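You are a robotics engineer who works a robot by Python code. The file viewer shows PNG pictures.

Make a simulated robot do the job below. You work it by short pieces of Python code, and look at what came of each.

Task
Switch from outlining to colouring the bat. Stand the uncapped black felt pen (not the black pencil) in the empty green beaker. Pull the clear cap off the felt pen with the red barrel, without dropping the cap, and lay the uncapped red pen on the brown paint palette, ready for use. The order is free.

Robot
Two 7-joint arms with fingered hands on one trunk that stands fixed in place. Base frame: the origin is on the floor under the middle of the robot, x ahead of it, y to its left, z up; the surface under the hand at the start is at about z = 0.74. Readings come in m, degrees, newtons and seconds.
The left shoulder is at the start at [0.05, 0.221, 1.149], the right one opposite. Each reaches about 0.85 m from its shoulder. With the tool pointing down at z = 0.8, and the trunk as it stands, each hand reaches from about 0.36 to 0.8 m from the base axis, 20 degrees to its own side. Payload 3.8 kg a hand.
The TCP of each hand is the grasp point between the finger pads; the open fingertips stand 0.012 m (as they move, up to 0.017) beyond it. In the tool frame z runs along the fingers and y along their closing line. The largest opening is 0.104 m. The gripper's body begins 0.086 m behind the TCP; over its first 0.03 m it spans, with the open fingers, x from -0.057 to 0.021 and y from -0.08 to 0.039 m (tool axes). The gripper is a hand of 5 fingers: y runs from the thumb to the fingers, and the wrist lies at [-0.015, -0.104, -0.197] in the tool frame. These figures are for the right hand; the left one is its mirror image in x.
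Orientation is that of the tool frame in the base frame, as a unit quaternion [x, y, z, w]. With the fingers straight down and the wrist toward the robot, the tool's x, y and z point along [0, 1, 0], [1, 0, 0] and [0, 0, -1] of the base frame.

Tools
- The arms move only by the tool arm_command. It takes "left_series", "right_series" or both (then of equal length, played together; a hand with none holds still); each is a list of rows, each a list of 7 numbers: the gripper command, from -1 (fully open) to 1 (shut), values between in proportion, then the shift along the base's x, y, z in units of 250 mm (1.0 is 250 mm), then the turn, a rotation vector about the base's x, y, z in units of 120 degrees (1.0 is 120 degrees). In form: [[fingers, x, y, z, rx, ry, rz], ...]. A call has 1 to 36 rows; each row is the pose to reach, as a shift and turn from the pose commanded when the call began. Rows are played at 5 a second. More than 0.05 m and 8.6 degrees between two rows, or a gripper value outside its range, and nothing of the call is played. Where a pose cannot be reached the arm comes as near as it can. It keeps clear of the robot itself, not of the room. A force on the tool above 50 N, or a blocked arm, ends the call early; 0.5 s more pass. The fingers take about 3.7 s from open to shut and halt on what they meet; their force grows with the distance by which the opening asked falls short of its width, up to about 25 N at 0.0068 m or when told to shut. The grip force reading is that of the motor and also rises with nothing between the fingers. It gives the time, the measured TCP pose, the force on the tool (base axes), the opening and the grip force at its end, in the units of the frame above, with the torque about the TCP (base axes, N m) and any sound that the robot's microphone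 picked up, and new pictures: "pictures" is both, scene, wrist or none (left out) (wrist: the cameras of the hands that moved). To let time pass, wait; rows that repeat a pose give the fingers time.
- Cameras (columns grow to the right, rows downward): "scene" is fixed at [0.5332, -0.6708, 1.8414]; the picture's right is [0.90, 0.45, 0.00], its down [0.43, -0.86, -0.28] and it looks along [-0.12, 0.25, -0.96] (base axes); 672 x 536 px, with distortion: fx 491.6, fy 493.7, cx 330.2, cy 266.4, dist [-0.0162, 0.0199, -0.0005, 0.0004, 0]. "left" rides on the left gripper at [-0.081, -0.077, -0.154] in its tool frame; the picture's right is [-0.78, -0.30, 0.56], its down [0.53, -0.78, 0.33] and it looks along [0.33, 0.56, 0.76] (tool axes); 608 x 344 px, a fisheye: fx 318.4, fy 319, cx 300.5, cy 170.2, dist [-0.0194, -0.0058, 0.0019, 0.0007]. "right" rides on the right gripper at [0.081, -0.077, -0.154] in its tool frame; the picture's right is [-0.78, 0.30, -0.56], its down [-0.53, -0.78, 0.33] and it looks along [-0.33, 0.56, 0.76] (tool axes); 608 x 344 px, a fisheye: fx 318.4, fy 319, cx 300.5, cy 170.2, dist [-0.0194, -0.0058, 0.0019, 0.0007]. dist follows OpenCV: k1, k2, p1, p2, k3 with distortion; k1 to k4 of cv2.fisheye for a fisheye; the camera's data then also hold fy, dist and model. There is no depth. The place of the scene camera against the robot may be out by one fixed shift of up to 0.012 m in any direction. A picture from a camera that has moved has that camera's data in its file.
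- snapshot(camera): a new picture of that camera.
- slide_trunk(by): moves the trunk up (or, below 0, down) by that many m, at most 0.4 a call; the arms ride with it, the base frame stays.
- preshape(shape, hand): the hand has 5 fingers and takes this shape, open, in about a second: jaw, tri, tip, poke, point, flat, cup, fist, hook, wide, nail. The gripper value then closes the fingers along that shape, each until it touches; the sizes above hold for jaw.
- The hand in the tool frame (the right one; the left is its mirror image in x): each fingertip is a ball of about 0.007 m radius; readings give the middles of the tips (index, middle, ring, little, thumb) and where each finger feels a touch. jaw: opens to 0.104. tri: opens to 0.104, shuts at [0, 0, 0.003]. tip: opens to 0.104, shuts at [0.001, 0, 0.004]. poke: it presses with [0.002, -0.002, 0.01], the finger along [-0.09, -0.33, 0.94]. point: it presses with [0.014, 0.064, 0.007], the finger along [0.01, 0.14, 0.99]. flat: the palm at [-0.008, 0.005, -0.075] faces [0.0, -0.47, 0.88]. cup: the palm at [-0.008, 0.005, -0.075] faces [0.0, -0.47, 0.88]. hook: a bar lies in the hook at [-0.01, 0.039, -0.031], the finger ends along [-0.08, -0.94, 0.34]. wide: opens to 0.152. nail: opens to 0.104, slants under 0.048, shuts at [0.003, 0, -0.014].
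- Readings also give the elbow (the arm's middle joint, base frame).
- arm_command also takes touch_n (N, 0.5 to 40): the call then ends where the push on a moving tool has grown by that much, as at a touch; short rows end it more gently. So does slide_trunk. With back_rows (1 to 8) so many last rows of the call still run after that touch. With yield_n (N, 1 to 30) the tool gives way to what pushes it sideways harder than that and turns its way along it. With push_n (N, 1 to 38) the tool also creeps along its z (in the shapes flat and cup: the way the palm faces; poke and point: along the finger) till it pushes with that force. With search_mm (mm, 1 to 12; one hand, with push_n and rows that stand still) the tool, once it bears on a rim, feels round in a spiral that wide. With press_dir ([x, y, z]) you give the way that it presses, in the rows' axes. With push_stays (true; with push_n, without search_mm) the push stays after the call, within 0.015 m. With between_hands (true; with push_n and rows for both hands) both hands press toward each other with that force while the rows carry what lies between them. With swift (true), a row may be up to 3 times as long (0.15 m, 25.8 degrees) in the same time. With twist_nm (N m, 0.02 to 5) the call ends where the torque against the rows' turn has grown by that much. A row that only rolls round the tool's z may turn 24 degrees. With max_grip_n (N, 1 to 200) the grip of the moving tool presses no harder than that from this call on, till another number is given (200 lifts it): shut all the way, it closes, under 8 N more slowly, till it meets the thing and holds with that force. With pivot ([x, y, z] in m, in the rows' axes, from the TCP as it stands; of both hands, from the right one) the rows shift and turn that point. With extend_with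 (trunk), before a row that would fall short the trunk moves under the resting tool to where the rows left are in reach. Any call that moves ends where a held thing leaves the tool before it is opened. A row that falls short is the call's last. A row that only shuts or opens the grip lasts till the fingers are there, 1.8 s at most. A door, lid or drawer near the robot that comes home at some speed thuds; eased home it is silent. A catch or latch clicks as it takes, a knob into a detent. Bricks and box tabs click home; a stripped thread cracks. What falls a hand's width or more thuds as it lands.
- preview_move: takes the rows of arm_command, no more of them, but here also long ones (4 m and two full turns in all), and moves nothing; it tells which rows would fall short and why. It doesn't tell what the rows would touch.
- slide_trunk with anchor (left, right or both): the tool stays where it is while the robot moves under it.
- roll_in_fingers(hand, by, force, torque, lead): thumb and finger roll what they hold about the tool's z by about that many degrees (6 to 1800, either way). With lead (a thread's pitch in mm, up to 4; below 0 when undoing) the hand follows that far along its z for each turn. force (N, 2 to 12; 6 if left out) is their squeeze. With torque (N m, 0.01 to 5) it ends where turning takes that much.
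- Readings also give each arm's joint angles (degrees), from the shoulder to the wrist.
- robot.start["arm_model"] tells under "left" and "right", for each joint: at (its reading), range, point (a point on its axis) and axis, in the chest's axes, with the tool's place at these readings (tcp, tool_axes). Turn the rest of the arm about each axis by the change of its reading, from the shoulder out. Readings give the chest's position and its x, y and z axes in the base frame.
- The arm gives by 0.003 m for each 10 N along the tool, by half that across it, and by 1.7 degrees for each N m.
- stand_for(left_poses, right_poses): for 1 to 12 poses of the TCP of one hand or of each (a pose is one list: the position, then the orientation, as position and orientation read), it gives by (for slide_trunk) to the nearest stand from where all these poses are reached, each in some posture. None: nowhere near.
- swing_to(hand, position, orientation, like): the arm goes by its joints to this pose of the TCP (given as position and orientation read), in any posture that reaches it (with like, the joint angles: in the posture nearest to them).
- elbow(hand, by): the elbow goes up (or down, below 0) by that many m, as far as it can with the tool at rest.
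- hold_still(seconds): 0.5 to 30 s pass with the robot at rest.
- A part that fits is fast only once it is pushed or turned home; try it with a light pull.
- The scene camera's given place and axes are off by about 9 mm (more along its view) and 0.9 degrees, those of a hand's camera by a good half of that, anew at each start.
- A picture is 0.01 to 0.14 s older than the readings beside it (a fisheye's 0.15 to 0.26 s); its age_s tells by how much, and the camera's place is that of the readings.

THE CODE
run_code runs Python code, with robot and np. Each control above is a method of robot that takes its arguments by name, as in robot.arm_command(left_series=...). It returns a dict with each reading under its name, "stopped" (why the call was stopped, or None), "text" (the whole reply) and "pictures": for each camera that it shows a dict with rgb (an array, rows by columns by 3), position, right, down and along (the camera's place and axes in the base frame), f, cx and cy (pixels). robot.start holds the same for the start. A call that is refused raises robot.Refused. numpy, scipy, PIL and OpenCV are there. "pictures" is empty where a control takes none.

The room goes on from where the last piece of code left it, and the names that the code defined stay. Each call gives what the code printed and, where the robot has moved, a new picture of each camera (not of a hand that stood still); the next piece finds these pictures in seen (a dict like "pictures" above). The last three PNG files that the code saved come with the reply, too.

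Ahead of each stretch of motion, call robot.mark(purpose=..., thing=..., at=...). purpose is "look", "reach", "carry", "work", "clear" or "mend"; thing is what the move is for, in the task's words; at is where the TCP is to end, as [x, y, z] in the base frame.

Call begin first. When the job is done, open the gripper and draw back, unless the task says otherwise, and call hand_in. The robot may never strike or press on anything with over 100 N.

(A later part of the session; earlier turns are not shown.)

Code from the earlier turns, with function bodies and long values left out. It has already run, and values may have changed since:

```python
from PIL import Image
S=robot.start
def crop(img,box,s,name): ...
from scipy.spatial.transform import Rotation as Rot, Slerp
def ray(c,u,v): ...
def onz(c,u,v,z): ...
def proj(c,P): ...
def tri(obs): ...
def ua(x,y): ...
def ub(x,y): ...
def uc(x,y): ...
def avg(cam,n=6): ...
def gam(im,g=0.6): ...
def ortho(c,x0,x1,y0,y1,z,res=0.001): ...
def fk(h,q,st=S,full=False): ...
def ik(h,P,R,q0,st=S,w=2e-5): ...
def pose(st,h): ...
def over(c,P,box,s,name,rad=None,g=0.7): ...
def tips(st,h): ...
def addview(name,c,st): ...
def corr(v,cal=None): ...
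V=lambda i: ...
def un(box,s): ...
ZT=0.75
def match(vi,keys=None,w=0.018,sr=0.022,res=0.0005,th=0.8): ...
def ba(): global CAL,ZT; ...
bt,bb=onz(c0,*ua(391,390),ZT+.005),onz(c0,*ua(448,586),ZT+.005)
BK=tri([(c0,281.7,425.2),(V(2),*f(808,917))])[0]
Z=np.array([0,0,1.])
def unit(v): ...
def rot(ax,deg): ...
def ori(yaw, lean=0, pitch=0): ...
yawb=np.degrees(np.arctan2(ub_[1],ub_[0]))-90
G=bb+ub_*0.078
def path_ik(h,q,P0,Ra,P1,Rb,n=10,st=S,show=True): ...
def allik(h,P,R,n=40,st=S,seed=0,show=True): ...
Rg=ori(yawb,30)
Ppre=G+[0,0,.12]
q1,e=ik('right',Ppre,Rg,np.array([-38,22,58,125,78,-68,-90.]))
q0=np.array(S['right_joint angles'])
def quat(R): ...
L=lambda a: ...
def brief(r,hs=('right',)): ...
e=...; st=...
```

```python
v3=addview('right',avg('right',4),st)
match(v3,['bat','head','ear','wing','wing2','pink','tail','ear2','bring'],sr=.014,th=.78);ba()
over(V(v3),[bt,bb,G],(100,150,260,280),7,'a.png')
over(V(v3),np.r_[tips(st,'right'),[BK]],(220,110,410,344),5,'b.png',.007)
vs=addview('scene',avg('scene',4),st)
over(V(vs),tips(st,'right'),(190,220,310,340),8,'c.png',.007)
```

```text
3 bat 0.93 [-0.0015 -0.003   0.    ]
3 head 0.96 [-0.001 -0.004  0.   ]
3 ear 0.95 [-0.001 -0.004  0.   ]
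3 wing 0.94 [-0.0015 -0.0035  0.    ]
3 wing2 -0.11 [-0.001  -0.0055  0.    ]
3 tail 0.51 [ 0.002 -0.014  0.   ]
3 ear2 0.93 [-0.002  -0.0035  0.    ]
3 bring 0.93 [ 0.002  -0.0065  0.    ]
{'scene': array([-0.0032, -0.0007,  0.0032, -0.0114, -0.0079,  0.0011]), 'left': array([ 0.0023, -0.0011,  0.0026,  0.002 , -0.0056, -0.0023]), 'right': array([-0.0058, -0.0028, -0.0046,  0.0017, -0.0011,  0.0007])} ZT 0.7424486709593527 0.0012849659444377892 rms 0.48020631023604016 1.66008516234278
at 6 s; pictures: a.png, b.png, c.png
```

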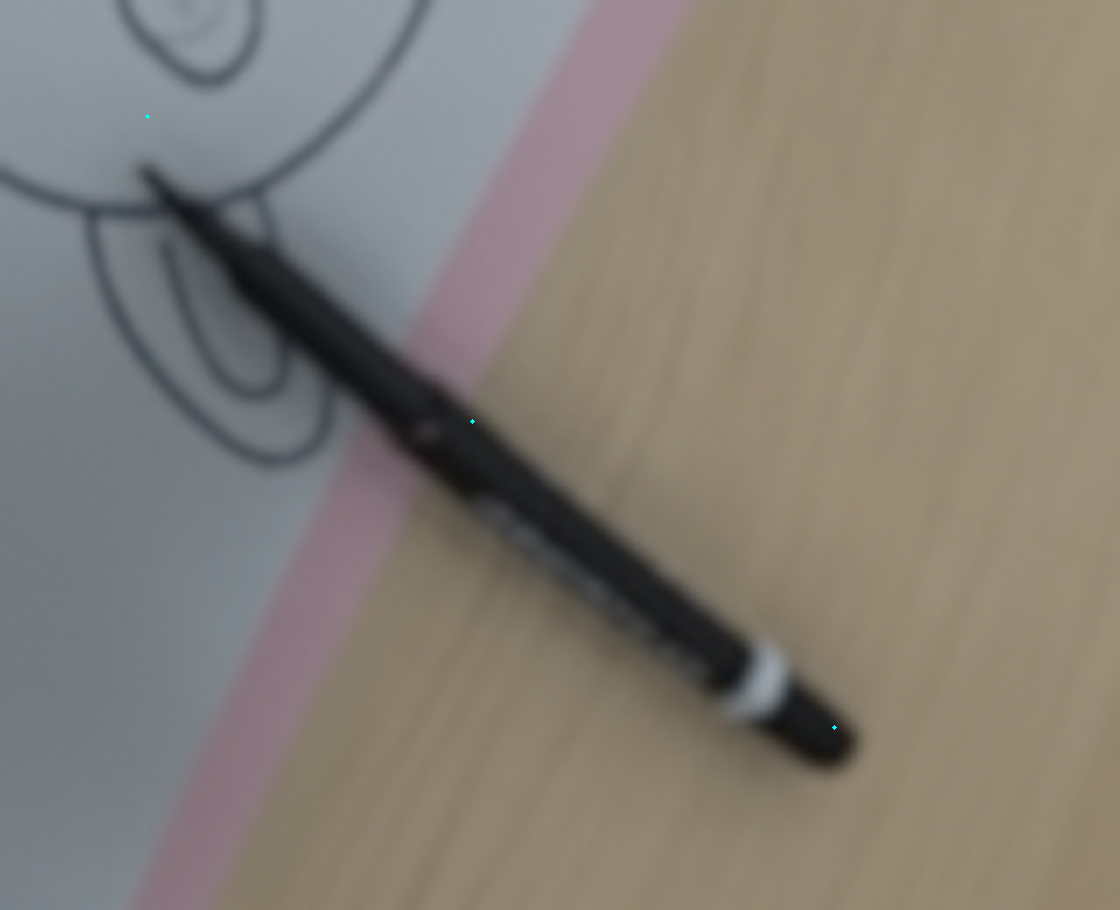

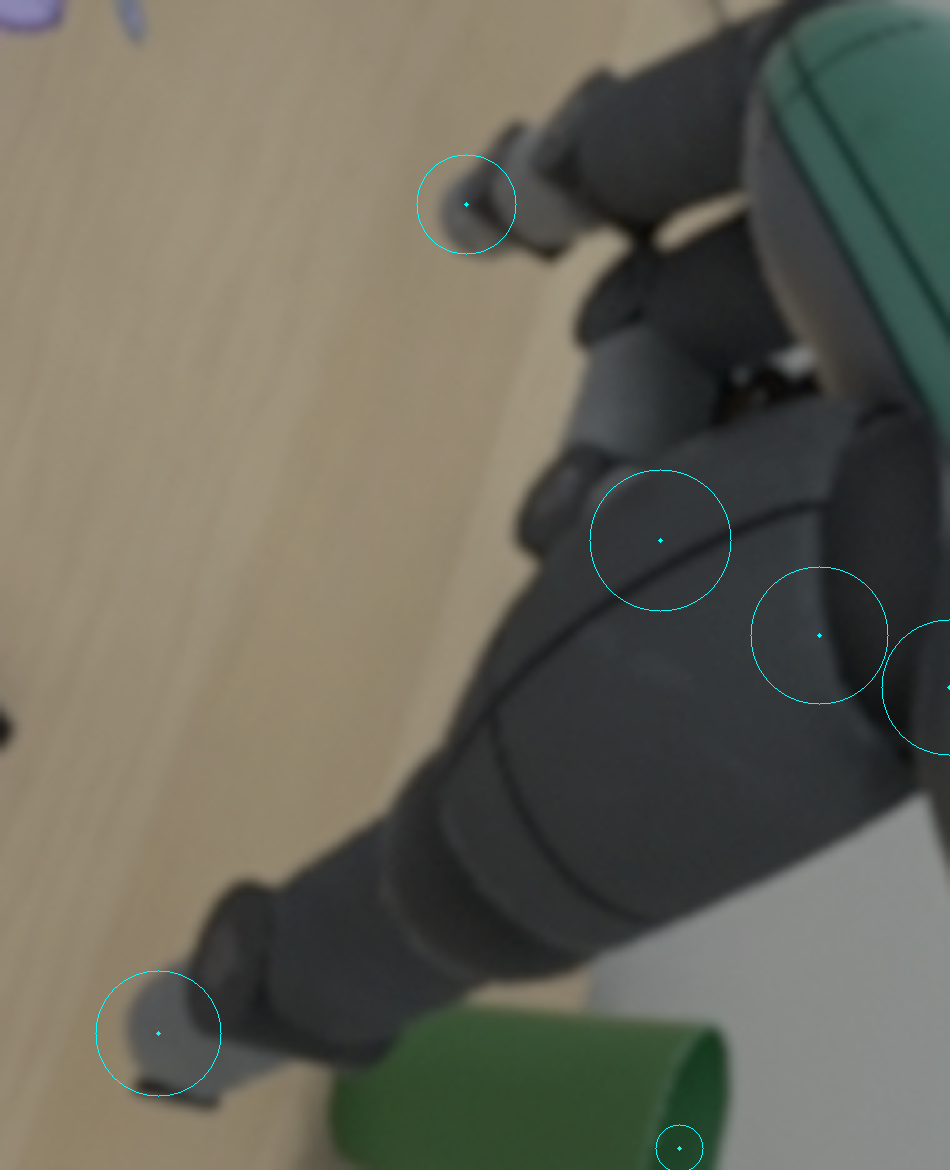

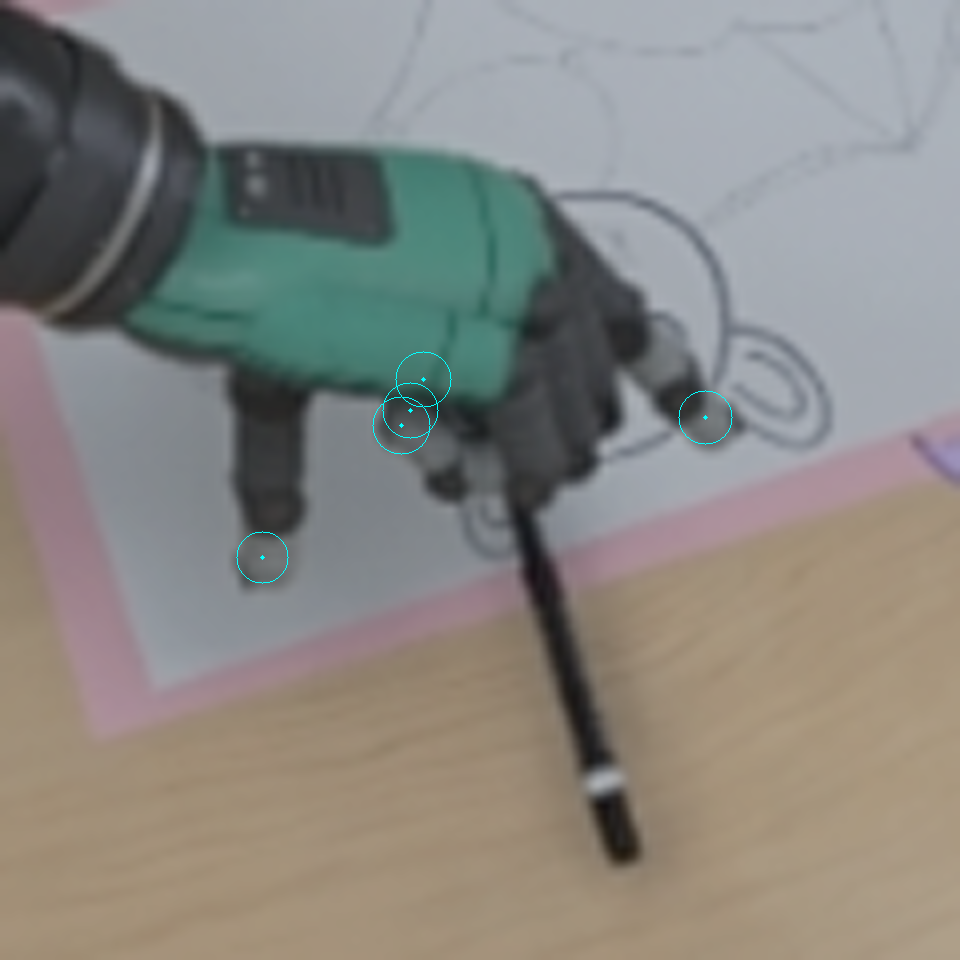

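```python
f=un((100,150),7)
bt,bj,bb=[onz(V(v3),*f(*p),ZT+.005) for p in((142,168),(415,413),(838,754))]
print(bt,bj,bb,np.linalg.norm(bt-bb),np.linalg.norm(bj-bb))
ub_=unit(bt-bb); yawb=np.degrees(np.arctan2(ub_[1],ub_[0]))-90; print(yawb)
G=bb+ub_*0.074; Rg=ori(yawb,30)
def gv(w): return float(np.clip(1-2*w/0.104,-1,1))
def ease(n,a=True,b=True):
    t=np.linspace(0,1,n+1)[1:]
    if a and b: return 0.35*t+0.65*(0.5-0.5*np.cos(np.pi*t))
    if a: return 0.35*t+0.65*(1-np.cos(np.pi*t/2))
    if b: return 0.35*t+0.65*np.sin(np.pi*t/2)
    return t
def rows_of(base,poses,gs):
    p0,R0_=base
    if np.isscalar(gs): gs=[gs]*len(poses)
    out=[];pp,Rp=base
    for (p,R),g in zip(poses,gs):
        assert np.linalg.norm(p-pp)<0.05 and np.degrees(Rot.from_matrix(R@Rp.T).magnitude())<8.55,(np.linalg.norm(p-pp),np.degrees(Rot.from_matrix(R@Rp.T).magnitude()))
        pp,Rp=p,R
        out.append([float(g)]+L((p-p0)/0.25)+L(np.degrees(Rot.from_matrix(R@R0_.T).as_rotvec())/120))
    return out
def line(base,P,R,ts):
    sl=Slerp([0,1],Rot.from_matrix([base[1],R]))
    return [(base[0]+(P-base[0])*t,sl(min(t,1)).as_matrix()) for t in ts]
PIN=np.array([0.0005,0,0.0035])
b=pose(st,'right')
P=G+[0,0,0.018]-Rg@PIN
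n=13
gs=np.minimum(np.linspace(-1,gv(.026)+.2,n+1)[1:],gv(.026))
st=robot.arm_command(right_series=rows_of(b,line(b,P,Rg,ease(n)),gs));brief(st);print(P)
v4=addview('right',avg('right',4),st)
over(V(v4),np.r_[tips(st,'right')[[0,4]],[G,bb,bt]],(140,130,400,310),5,'a.png')
```

```text
[ 0.2379 -0.4914  0.7474] [ 0.2711 -0.5244  0.7474] [ 0.3344 -0.5876  0.7474] 0.13630630065064658 0.08945328559856905
45.08848683720959
t 8.8 stopped None
   right_position: [0.2815, -0.5358, 0.7685]
   right_orientation: [0.371, 0.892, -0.1, 0.238]
   right_contact_force: [1.0, 0.4, 0.2]
   right_ft_torque: [0.02, -0.01, -0.02]
   right_gripper_width: 0.0237
   right_finger_force: 0.0
   right_shape: tip
   right_fingertips: [[0.0024, 0.0092, 0.001], [-0.009, -0.0043, -0.0502], [-0.0257, -0.0065, -0.0564], [-0.036, -0.0083, -0.063], [0.0015, -0.0105, 0.0001]]
   right_joint angles: [-33.4, 20.4, 53.1, 112.3, 78.4, -64.0, -95.9]
   right_elbow: [-0.1085, -0.3448, 0.9386]
   right joints allow a turn about the tool's z of: [60.0, -180.0]
   chest position: [0.0104, 0.0001, 1.1555]
[ 0.2811 -0.5344  0.7687]
at 9 s; pictures: scene, right, a.png
```

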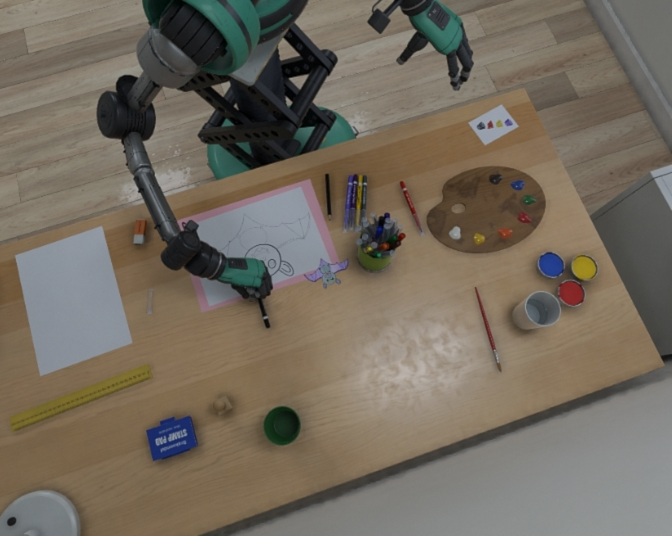

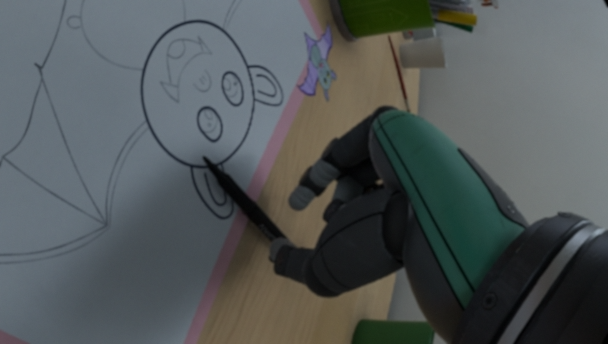

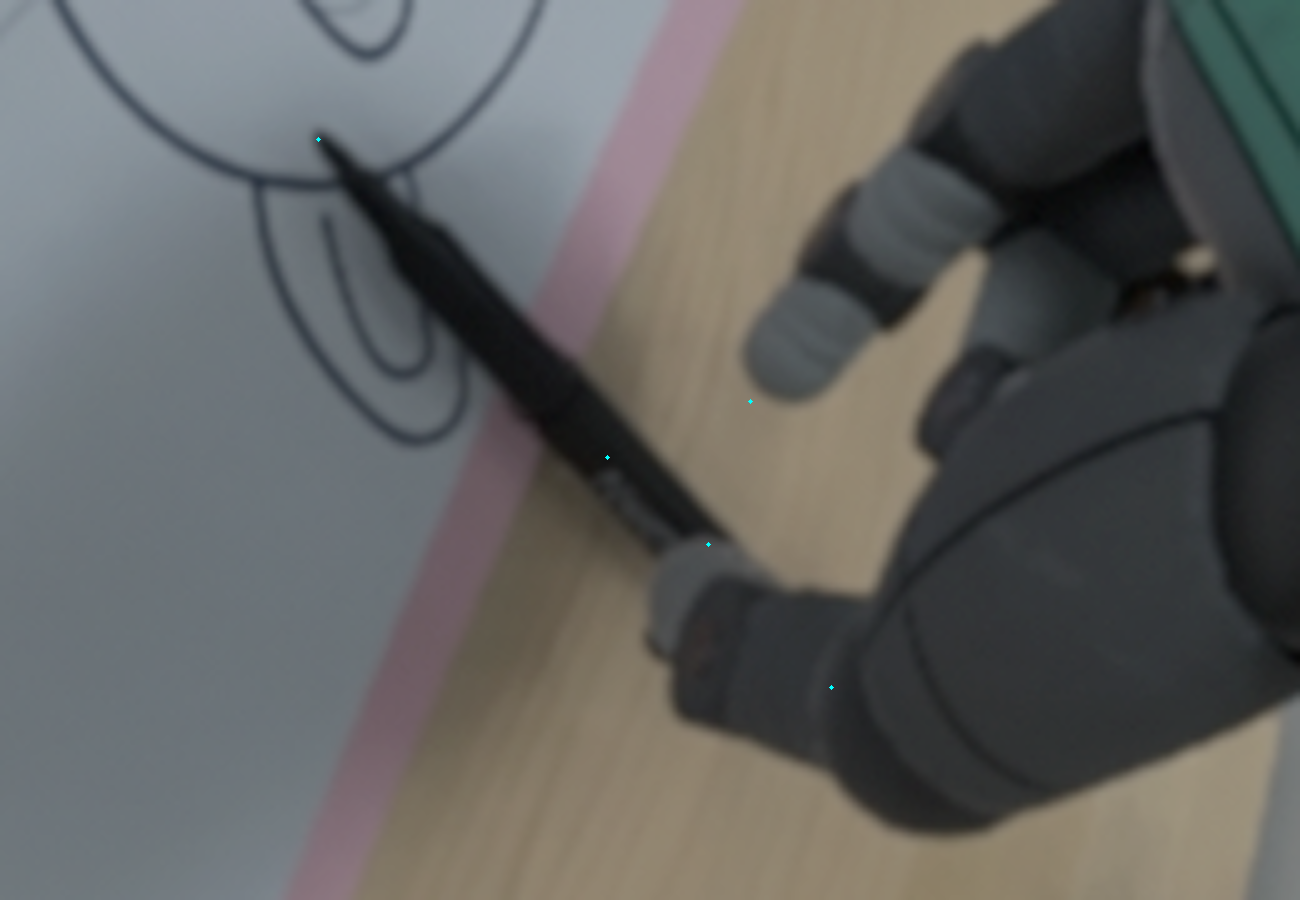

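```python
r=robot.snapshot(camera='right');print(r.keys());print(r['text'])
p,R=pose(st,'right')
f=un((140,130),5)
for uv in((797,347),(706,597)):
    o,d=ray(V(v4),*f(*uv));o=R.T@(o-p);d=R.T@d
    for x in(-.003,0,.003): print(x,o+d*(x-o[0])/d[0])
match(v4,['bat','head','ear','ear2'],sr=.006,th=.78)
```

```text
dict_keys(['stopped', 'text', 'taken', 'pictures'])
taken
-0.003 [-0.003   0.0217  0.0049]
0 [ 0.      0.0179 -0.0014]
0.003 [ 0.003   0.0142 -0.0077]
-0.003 [-0.003  -0.0145  0.0051]
0 [ 0.     -0.0169 -0.0012]
0.003 [ 0.003  -0.0193 -0.0074]
5 bat 0.91 [0.0025 0.0005 0.    ]
5 head 0.95 [0.001 0.    0.   ]
5 ear 0.94 [0.0015 0.     0.    ]
5 ear2 0.84 [-0.0005  0.0005  0.    ]
at 9 s; pictures: none, as the robot has not moved
```

```python
ba()
b=pose(st,'right')
print('pen in tool',b[1].T@(G-b[0]))
PIN=np.array([0.0005,0,0.0])
P=G+[0,0,-0.002]-Rg@PIN
st=robot.arm_command(right_series=rows_of(b,line(b,P,Rg,[.2,.4,.55,.65,.72,.79,.86,.93,1]),gv(.026)),touch_n=2);brief(st);print(P)
v5=addview('right',avg('right',4),st)
over(V(v5),np.r_[tips(st,'right')[[0,4]],[G,bb,bt]],(140,130,400,310),5,'a.png')
```

```text
{'scene': array([-0.0033,  0.0004,  0.003 , -0.0124, -0.0076,  0.0005]), 'left': array([ 0.0027, -0.0013,  0.0024,  0.0016, -0.0076, -0.0012]), 'right': array([-0.0056, -0.0028, -0.0044,  0.0013, -0.002 ,  0.0013])} ZT 0.7432679252032904 0.0009770929767735344 rms 0.48285850335994873 1.6131561150191114
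pen in tool [0.0104 0.0007 0.0183]
t 10.8 stopped stopped in row 8 (right hand): the force on the tool changed by as much as was asked; the commanded pose now lies on the row's line, as far along as the tool got
   right_position: [0.282, -0.5337, 0.7513]
   right_orientation: [0.367, 0.894, -0.099, 0.238]
   right_contact_force: [-0.8, -0.1, 0.3]
   right_ft_torque: [-0.01, -0.01, -0.01]
   right_gripper_width: 0.0263
   right_finger_force: 0.1
   right_shape: tip
   right_fingertips: [[0.0002, 0.0197, 0.0037], [-0.0099, -0.0043, -0.0471], [-0.0248, -0.0066, -0.0546], [-0.0357, -0.0076, -0.0617], [-0.0004, -0.0204, 0.003]]
   right_touch: [-, -, -, -, [0.0031, -0.0242, 0.0119]]
   right_joint angles: [-32.6, 20.2, 51.5, 110.1, 78.3, -62.9, -98.3]
   right_elbow: [-0.1095, -0.3427, 0.9383]
   right joints allow a turn about the tool's z of: [60.0, -180.0]
   chest position: [0.0104, 0.0002, 1.1555]
   stopped in row 8 (right hand): the force on the tool changed by as much as was asked; the commanded pose now lies on the row's line, as far along as the tool got
[ 0.2823 -0.5357  0.7457]
at 11 s; pictures: scene, right, a.png
```

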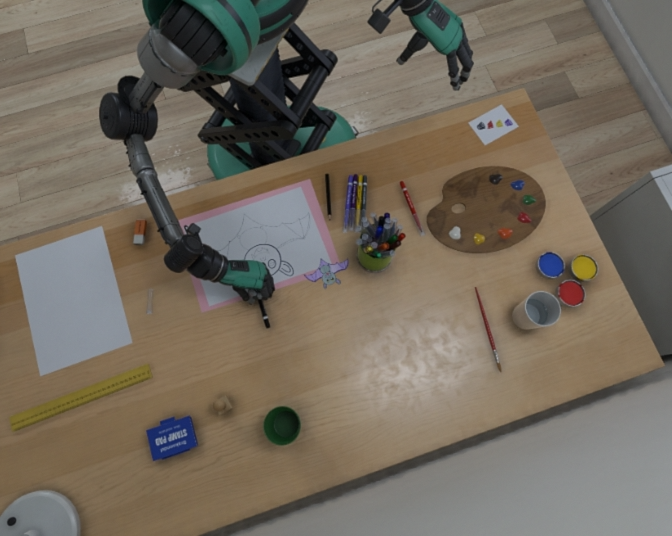

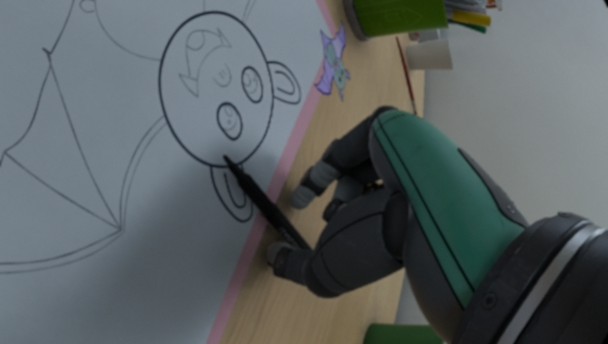

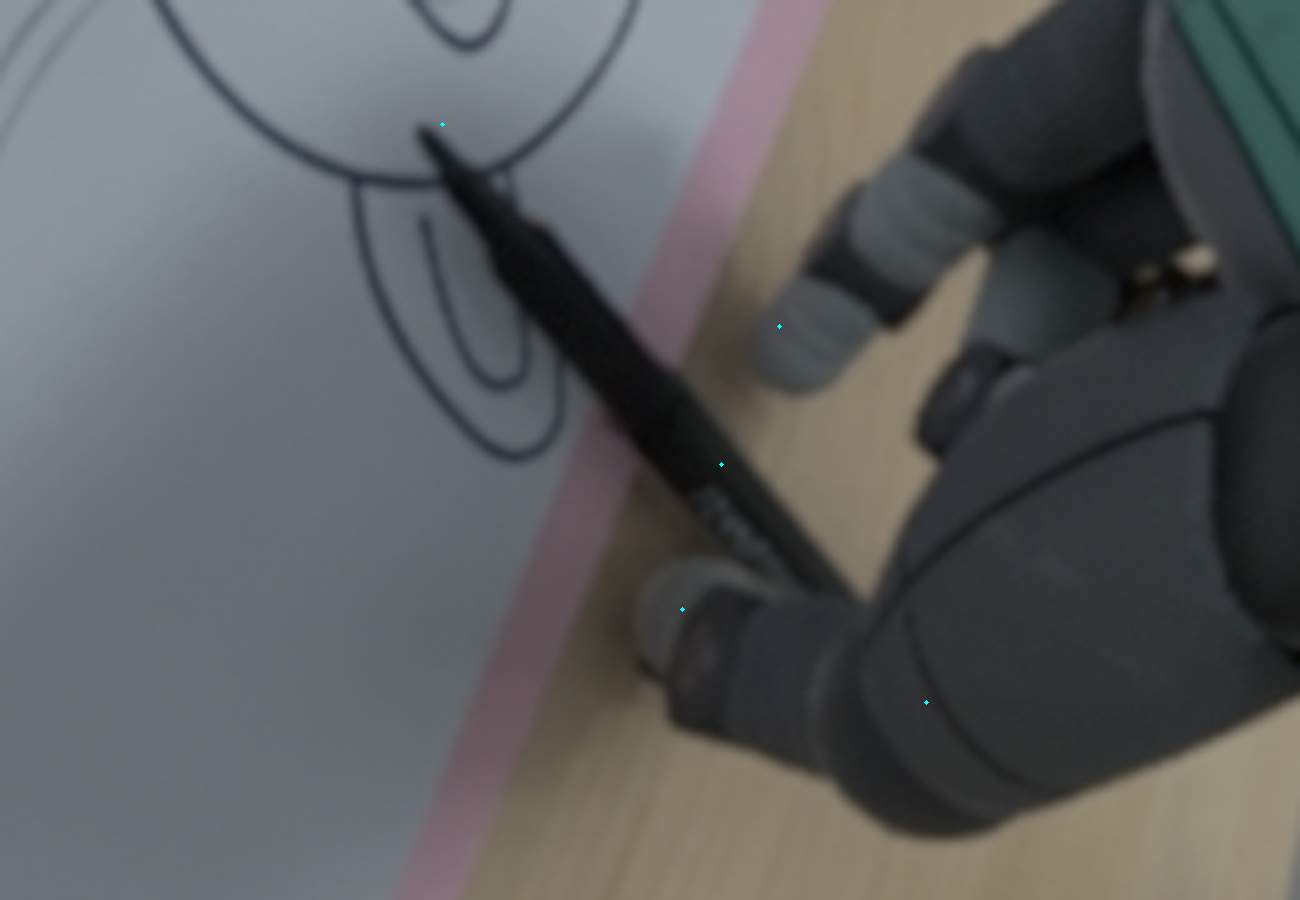

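```python
st=robot.arm_command(right_series=[[1,0,0,0,0,0,0]]*2,max_grip_n=8);brief(st)
c=avg('right',3);crop(gam(c['rgb']),(140,130,400,310),5,'a.png')
```

```text
t 12.7 stopped None
   right_position: [0.2811, -0.5336, 0.7521]
   right_orientation: [0.369, 0.893, -0.098, 0.239]
   right_contact_force: [0.2, 0.7, 3.7]
   right_mean force: [0.3, 0.29, 2.36]
   right_ft_torque: [0.04, 0.01, -0.01]
   right_gripper_width: 0.0
   right_finger_force: 4.6
   right_shape: tip
   right_fingertips: [[0.0013, 0.0087, 0.004], [-0.0093, -0.0035, -0.0515], [-0.0257, -0.0072, -0.0599], [-0.0374, -0.0078, -0.0647], [-0.0001, -0.0086, 0.0029]]
   right_touch: [[0.003, 0.0059, 0.008], -, -, -, [0.0012, -0.0034, 0.0057]]
   right_joint angles: [-32.8, 19.9, 51.7, 110.3, 78.5, -62.9, -98.4]
   right_elbow: [-0.1125, -0.3433, 0.9353]
   right joints allow a turn about the tool's z of: [60.0, -180.0]
   chest position: [0.0101, 0.0004, 1.1555]
at 13 s; pictures: scene, right, a.png
```

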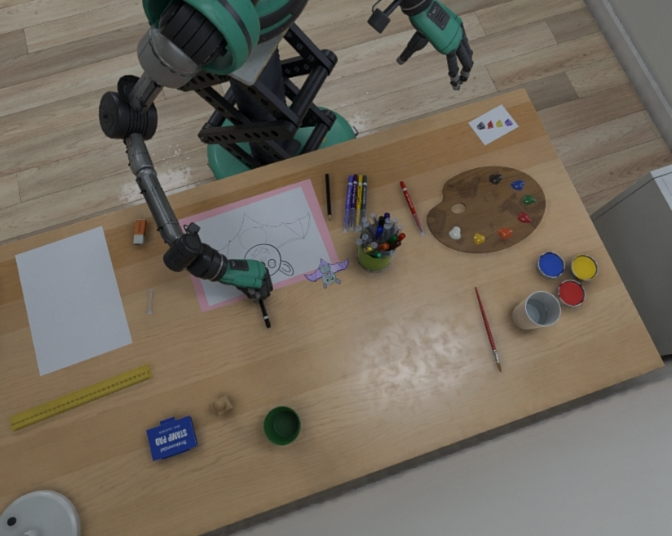

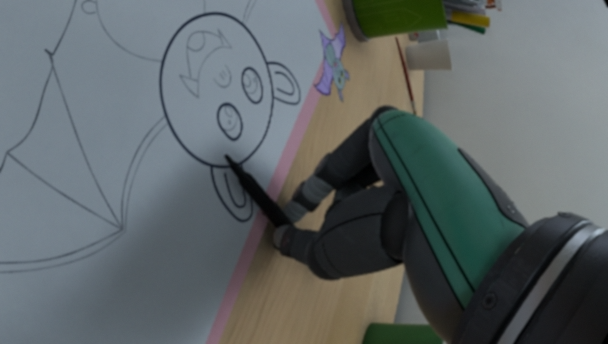

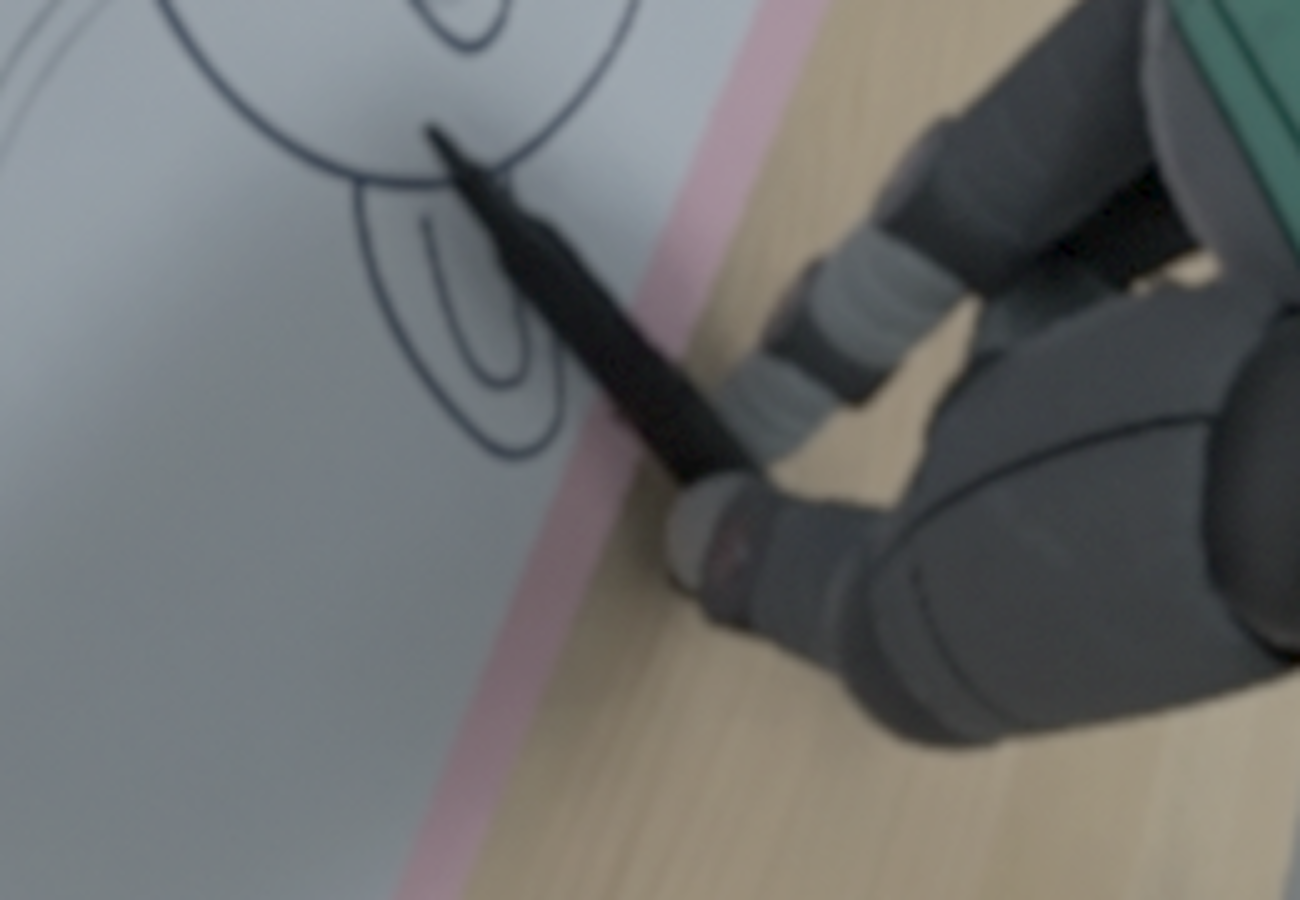

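```python
ZPRI=(0.740,0.0007);ba()
f=un((220,110),5)
BK,e=tri([(V(0),281.7,425.2),(V(2),*f(808,917)),(V(v3),*f(688,1135))]);print(BK,e)
robot.mark(purpose='carry',thing='uncapped black felt pen into the empty green beaker',at=L(BK+[0,0,.02]))
st=robot.arm_command(right_series=[[1,0,0,z/.25,0,0,0] for z in(.004,.01,.018,.028,.04,.05)]);brief(st)
v6=addview('right',avg('right',3),st);crop(gam(V(v6)['rgb']),(140,130,400,310),5,'a.png')
v7=addview('scene',avg('scene',3),st);crop(gam(V(v7)['rgb']),(200,230,320,350),8,'b.png')
```

```text
{'scene': array([-0.0034, -0.0002,  0.003 , -0.0118, -0.0093,  0.0019]), 'left': array([ 0.0025, -0.001 ,  0.0029,  0.0014, -0.006 , -0.0031]), 'right': array([-0.0062, -0.0028, -0.0032, -0.0004, -0.0011, -0.0008])} ZT 0.7415111567265131 0.0008603098988164678 rms 0.5313218123008784 2.1587953235902013
[ 0.4666 -0.748   0.8414] [0.002, 0.003, 0.0038]
t 14.4 stopped None
   right_position: [0.281, -0.5323, 0.8028]
   right_orientation: [0.368, 0.894, -0.098, 0.237]
   right_contact_force: [-0.3, -0.5, 0.0]
   right_ft_torque: [0.01, -0.02, -0.01]
   right_gripper_width: 0.0
   right_finger_force: 3.9
   right_shape: tip
   right_fingertips: [[0.0006, 0.0079, 0.0047], [-0.0098, -0.0028, -0.0551], [-0.0249, -0.0058, -0.0615], [-0.0372, -0.0069, -0.0674], [0.0003, -0.0086, 0.004]]
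   right_touch: [[0.0028, 0.0028, 0.0072], -, -, -, [0.0018, -0.0032, 0.0075]]
   right_joint angles: [-34.9, 21.8, 56.6, 116.2, 79.9, -67.0, -92.1]
   right_elbow: [-0.1152, -0.3525, 0.9456]
   right joints allow a turn about the tool's z of: [60.0, -170.0]
   chest position: [0.0104, 0.0001, 1.1555]
at 14 s; pictures: scene, right, a.png, b.png
```

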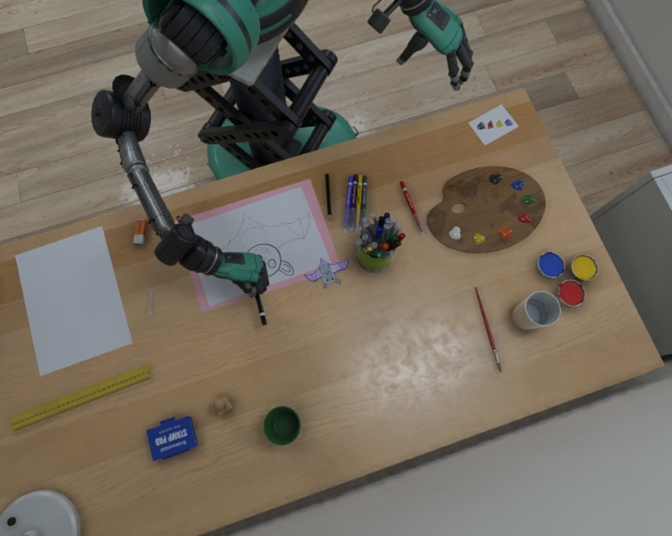

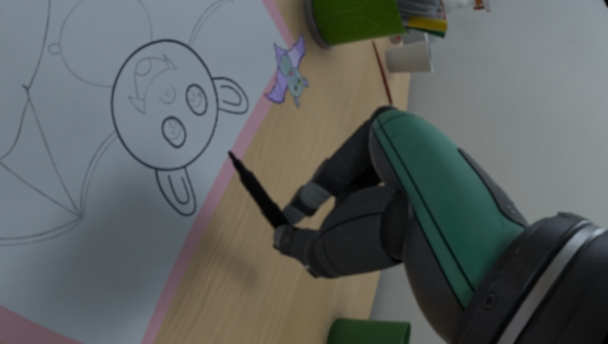

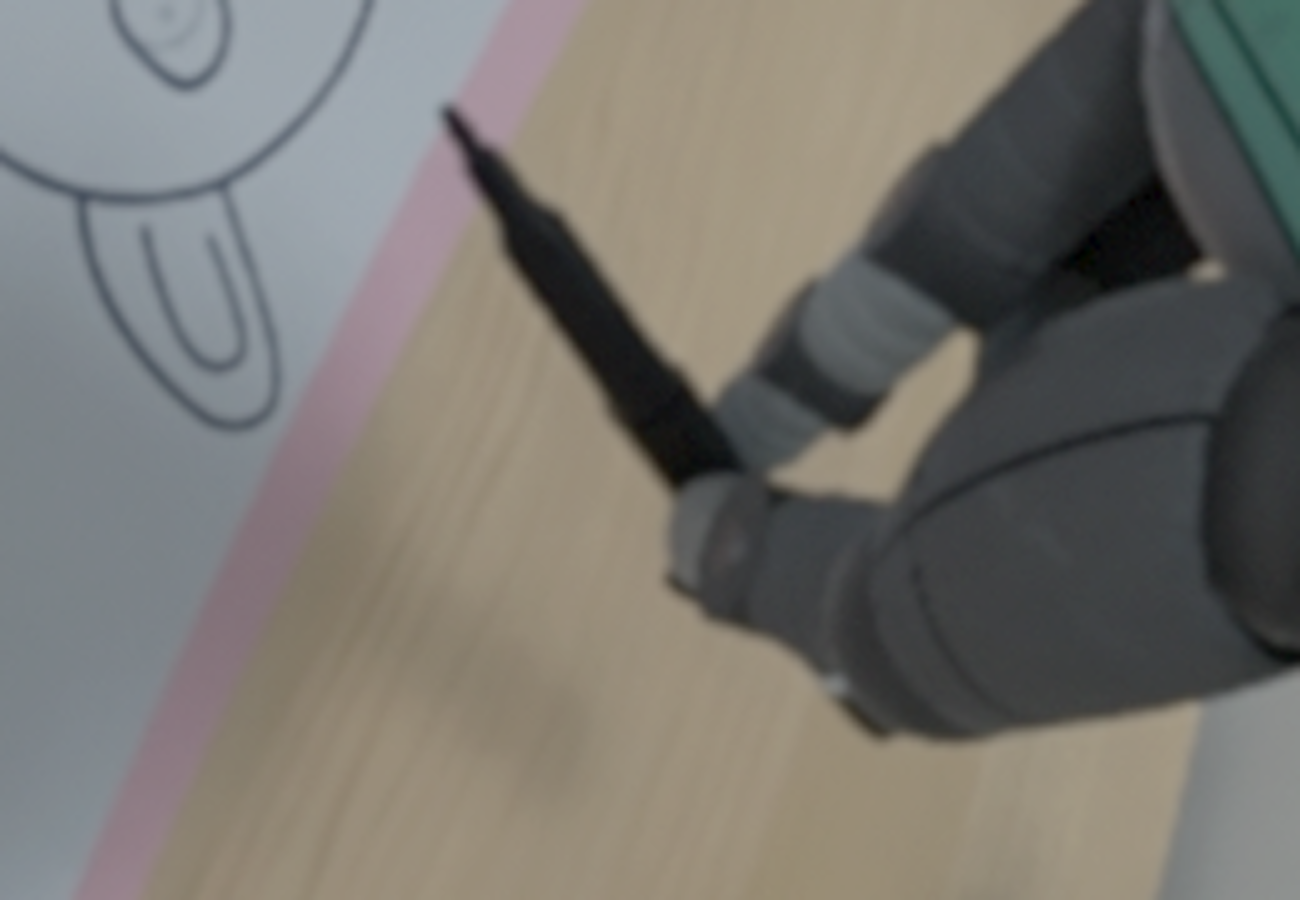

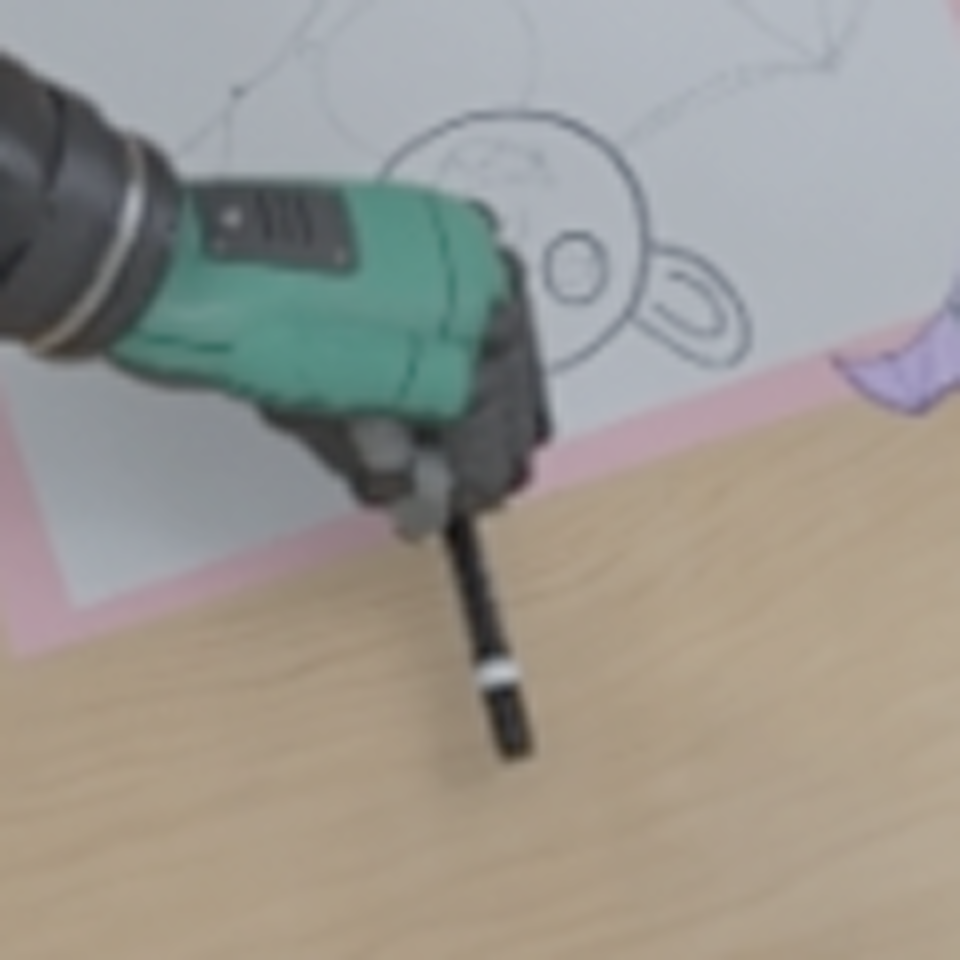

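```python
p,R=pose(st,'right')
fa=un((140,130),5);fb=un((200,230),8)
B,e=tri([(V(v6),*fa(893,722)),(V(v7),*fb(515,755))]);Bt=R.T@(B-p);print('butt in tool',Bt,e)
o,d=ray(V(v6),*fa(447,107));o=R.T@(o-p);d=R.T@d
ts=np.linspace(.12,.2,400);cand=o+np.outer(ts,d)
Cg=np.array([.003,0,.0095])
Nt=cand[np.argmin([np.linalg.norm(np.cross(unit(c-Bt),Cg-Bt)) for c in cand])];print('nib',Nt,np.linalg.norm(Nt-Bt),unit(Nt-Bt))
ax=unit(Nt-Bt)
def align(R,a_tool,target):
    a=R@a_tool;v=np.cross(a,target);s=np.linalg.norm(v)
    return Rot.from_rotvec(v/s*np.arctan2(s,a@target)).as_matrix()@R if s>1e-9 else R
assert ax@np.array([.866,0,-.5])>.96
Rb=align(ori(-78,-60),ax,Z)
Pb=BK+[0,0,.02]-Rb@Bt
n=26;ts=ease(n);ps=line((p,R),Pb,Rb,ts)
ps=[(q+Z*0.05*np.sin(np.pi*t),r) for (q,r),t in zip(ps,ts)]
rows=rows_of((p,R),ps,1)
pv=robot.preview_move(right_series=rows);print(pv['text'])
st=robot.arm_command(right_series=rows);brief(st);print(Pb)
v8=addview('right',avg('right',2),st);v9=addview('scene',avg('scene',2),st)
p,R=pose(st,'right')
rim=[BK+0.036*np.array([np.cos(a),np.sin(a),0]) for a in np.linspace(0,6.28,16)]
over(V(v8),[p+R@Bt,p+R@Nt]+rim,(160,120,440,344),4,'a.png')
over(V(v9),[p+R@Bt,p+R@Nt]+rim,(210,360,330,480),8,'b.png')
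```

```text
butt in tool [-0.0611 -0.0036  0.0464] [0.0003, 0.0003]
nib [ 0.0544  0.0041 -0.0214] 0.13410623088057966 [ 0.861   0.0575 -0.5053]
every row is in reach
right fingertips at the last pose, as now bent (base frame): [[0.465, -0.758, 0.936], [0.407, -0.758, 0.958], [0.393, -0.758, 0.947], [0.382, -0.76, 0.94], [0.46, -0.742, 0.935]]
t 20.1 stopped None
   right_position: [0.4582, -0.7511, 0.9364]
   right_orientation: [0.862, 0.105, 0.496, -0.026]
   right_contact_force: [0.6, 0.3, 0.1]
   right_ft_torque: [0.01, -0.02, 0.01]
   right_gripper_width: 0.0
   right_finger_force: 3.3
   right_shape: tip
   right_fingertips: [[0.0013, 0.0086, 0.0055], [-0.0098, -0.0028, -0.0551], [-0.0249, -0.0058, -0.0615], [-0.0372, -0.0069, -0.0674], [0.0009, -0.0079, 0.0034]]
   right_touch: [[0.0016, 0.0051, 0.0068], -, -, -, [0.0015, -0.0029, 0.0064]]
   right_joint angles: [6.0, 41.2, 50.7, 76.6, 53.4, -43.2, 41.3]
   right_elbow: [0.0598, -0.4326, 0.9432]
   right joints allow a turn about the tool's z of: [100.0, -70.0]
   chest position: [0.009, -0.0005, 1.1543]
[ 0.4575 -0.7492  0.9376]
at 20 s; pictures: scene, right, a.png, b.png
```

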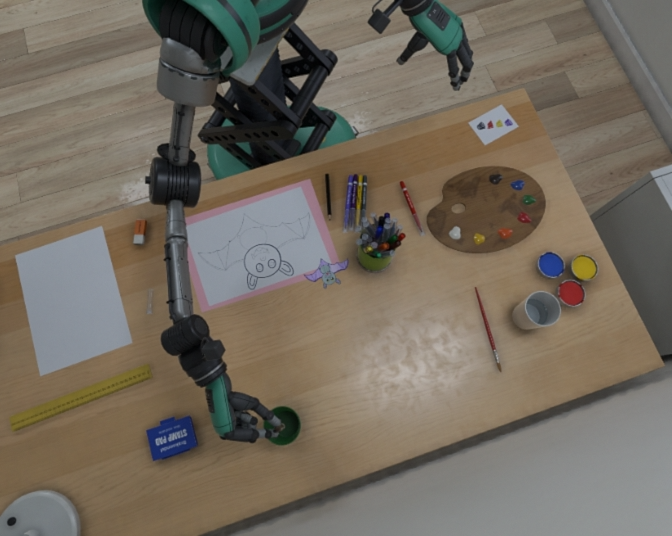

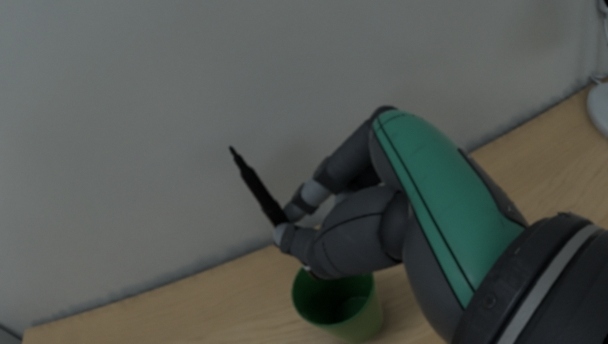

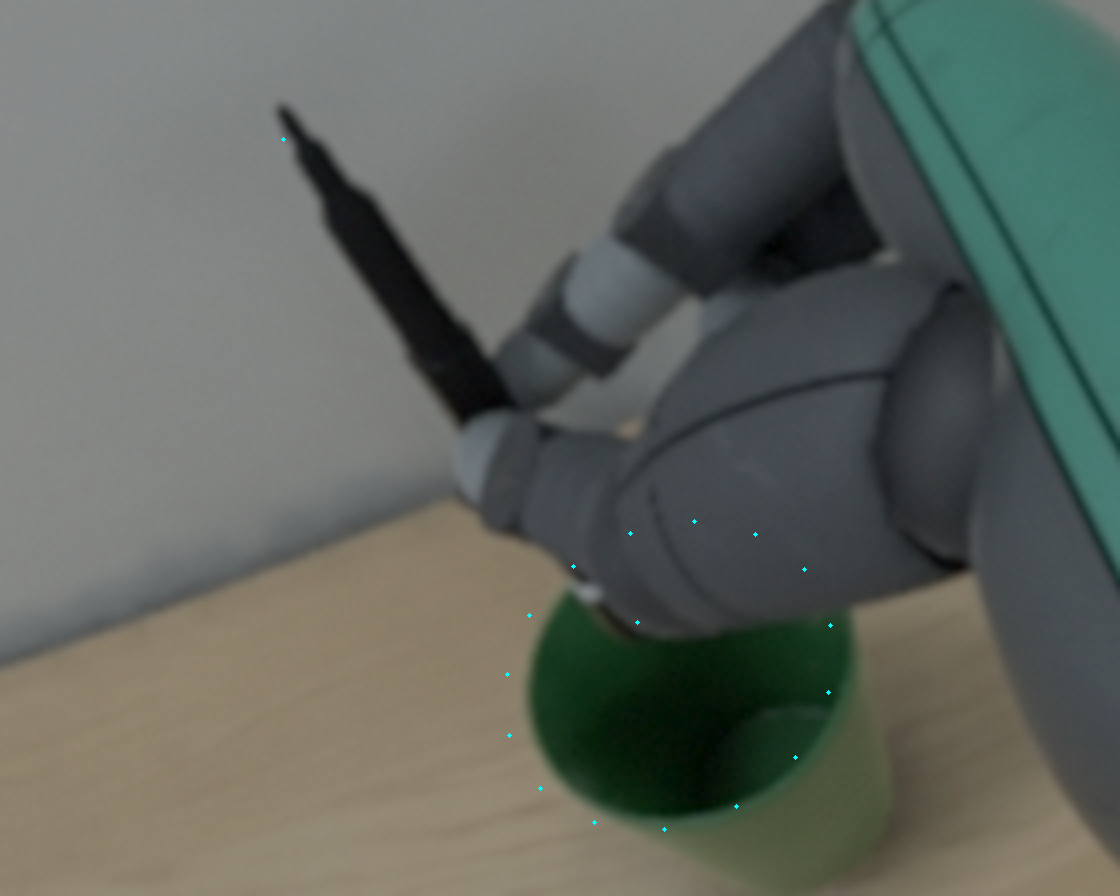

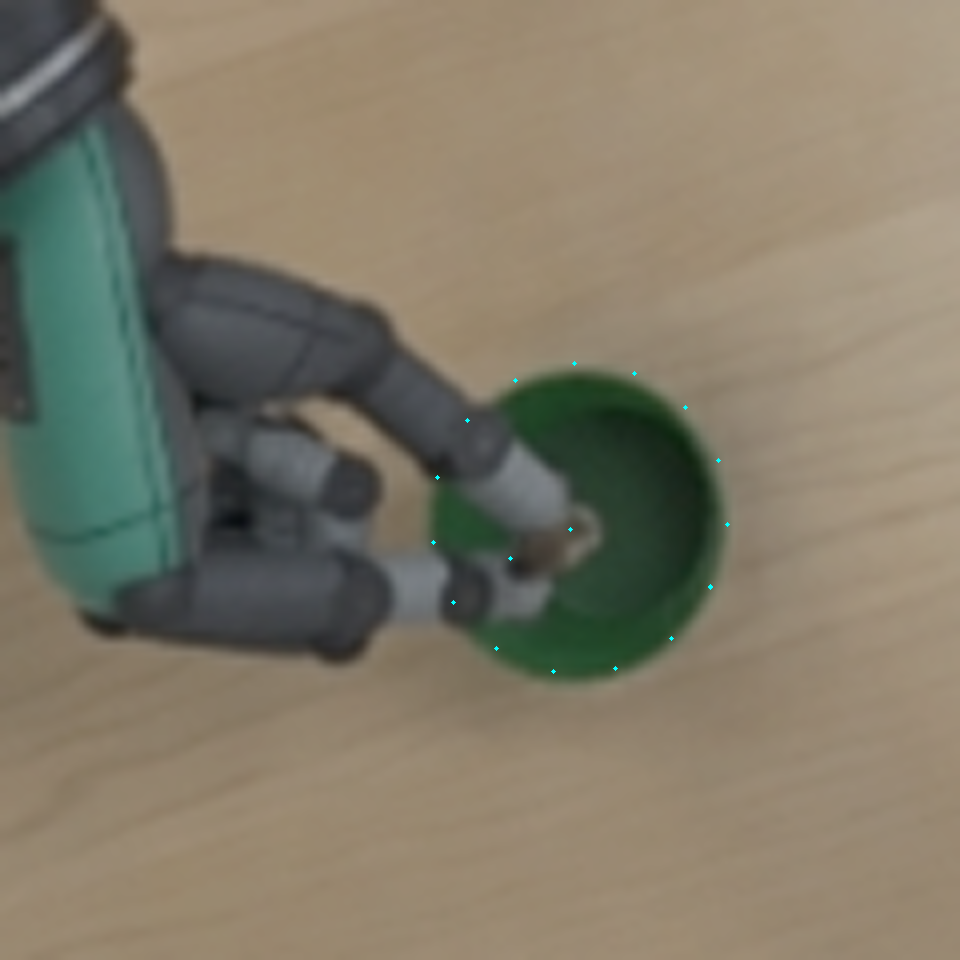

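```python
b=pose(st,'right')
P=np.array([b[0][0]-0.007,b[0][1],0.872])
st=robot.arm_command(right_series=rows_of(b,line(b,P,b[1],ease(6)),1));brief(st)
if not st['stopped']:
    st=robot.arm_command(right_series=[[1,0,0,-z/.25,0,0,0] for z in(.005,.01,.015,.019,.022)],touch_n=2);brief(st)
crop(gam(avg('right',2)['rgb']),(160,120,440,344),4,'a.png')
crop(gam(avg('scene',2)['rgb']),(210,360,330,480),8,'b.png')
```

```text
t 21.8 stopped None
   right_position: [0.4504, -0.7514, 0.8726]
   right_orientation: [0.862, 0.105, 0.495, -0.025]
   right_contact_force: [0.3, 0.1, -0.6]
   right_ft_torque: [-0.01, -0.01, 0.02]
   right_gripper_width: 0.0
   right_finger_force: 4.0
   right_shape: tip
   right_fingertips: [[0.001, 0.0081, 0.005], [-0.0098, -0.0028, -0.0551], [-0.0249, -0.0058, -0.0615], [-0.0372, -0.0069, -0.0674], [-0.0001, -0.009, 0.0032]]
   right_touch: [[0.003, 0.0037, 0.0067], -, -, -, [0.0018, -0.0039, 0.0064]]
   right_joint angles: [5.7, 37.6, 49.7, 70.7, 59.2, -36.9, 31.3]
   right_elbow: [0.0602, -0.4156, 0.9331]
   right joints allow a turn about the tool's z of: [90.0, -10.0]
   chest position: [0.009, -0.0005, 1.1544]
t 23.2 stopped None
   right_position: [0.4512, -0.7514, 0.8504]
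   right_orientation: [0.862, 0.105, 0.495, -0.026]
   right_contact_force: [-1.2, 0.2, 0.4]
   right_ft_torque: [0.03, 0.01, -0.01]
   right_gripper_width: 0.0
   right_finger_force: 3.9
   right_shape: tip
   right_fingertips: [[0.001, 0.0081, 0.005], [-0.0098, -0.0028, -0.0551], [-0.0249, -0.0058, -0.0615], [-0.0372, -0.0069, -0.0674], [0.0002, -0.0068, 0.0031]]
   right_touch: [[0.0022, 0.004, 0.0067], -, -, -, [0.0022, -0.0032, 0.0059]]
   right_joint angles: [6.3, 36.6, 49.1, 67.8, 62.1, -34.7, 26.7]
   right_elbow: [0.0655, -0.4112, 0.9278]
   right joints allow a turn about the tool's z of: [90.0, -10.0]
   chest position: [0.0089, -0.0005, 1.1543]
at 23 s; pictures: scene, right, a.png, b.png
```

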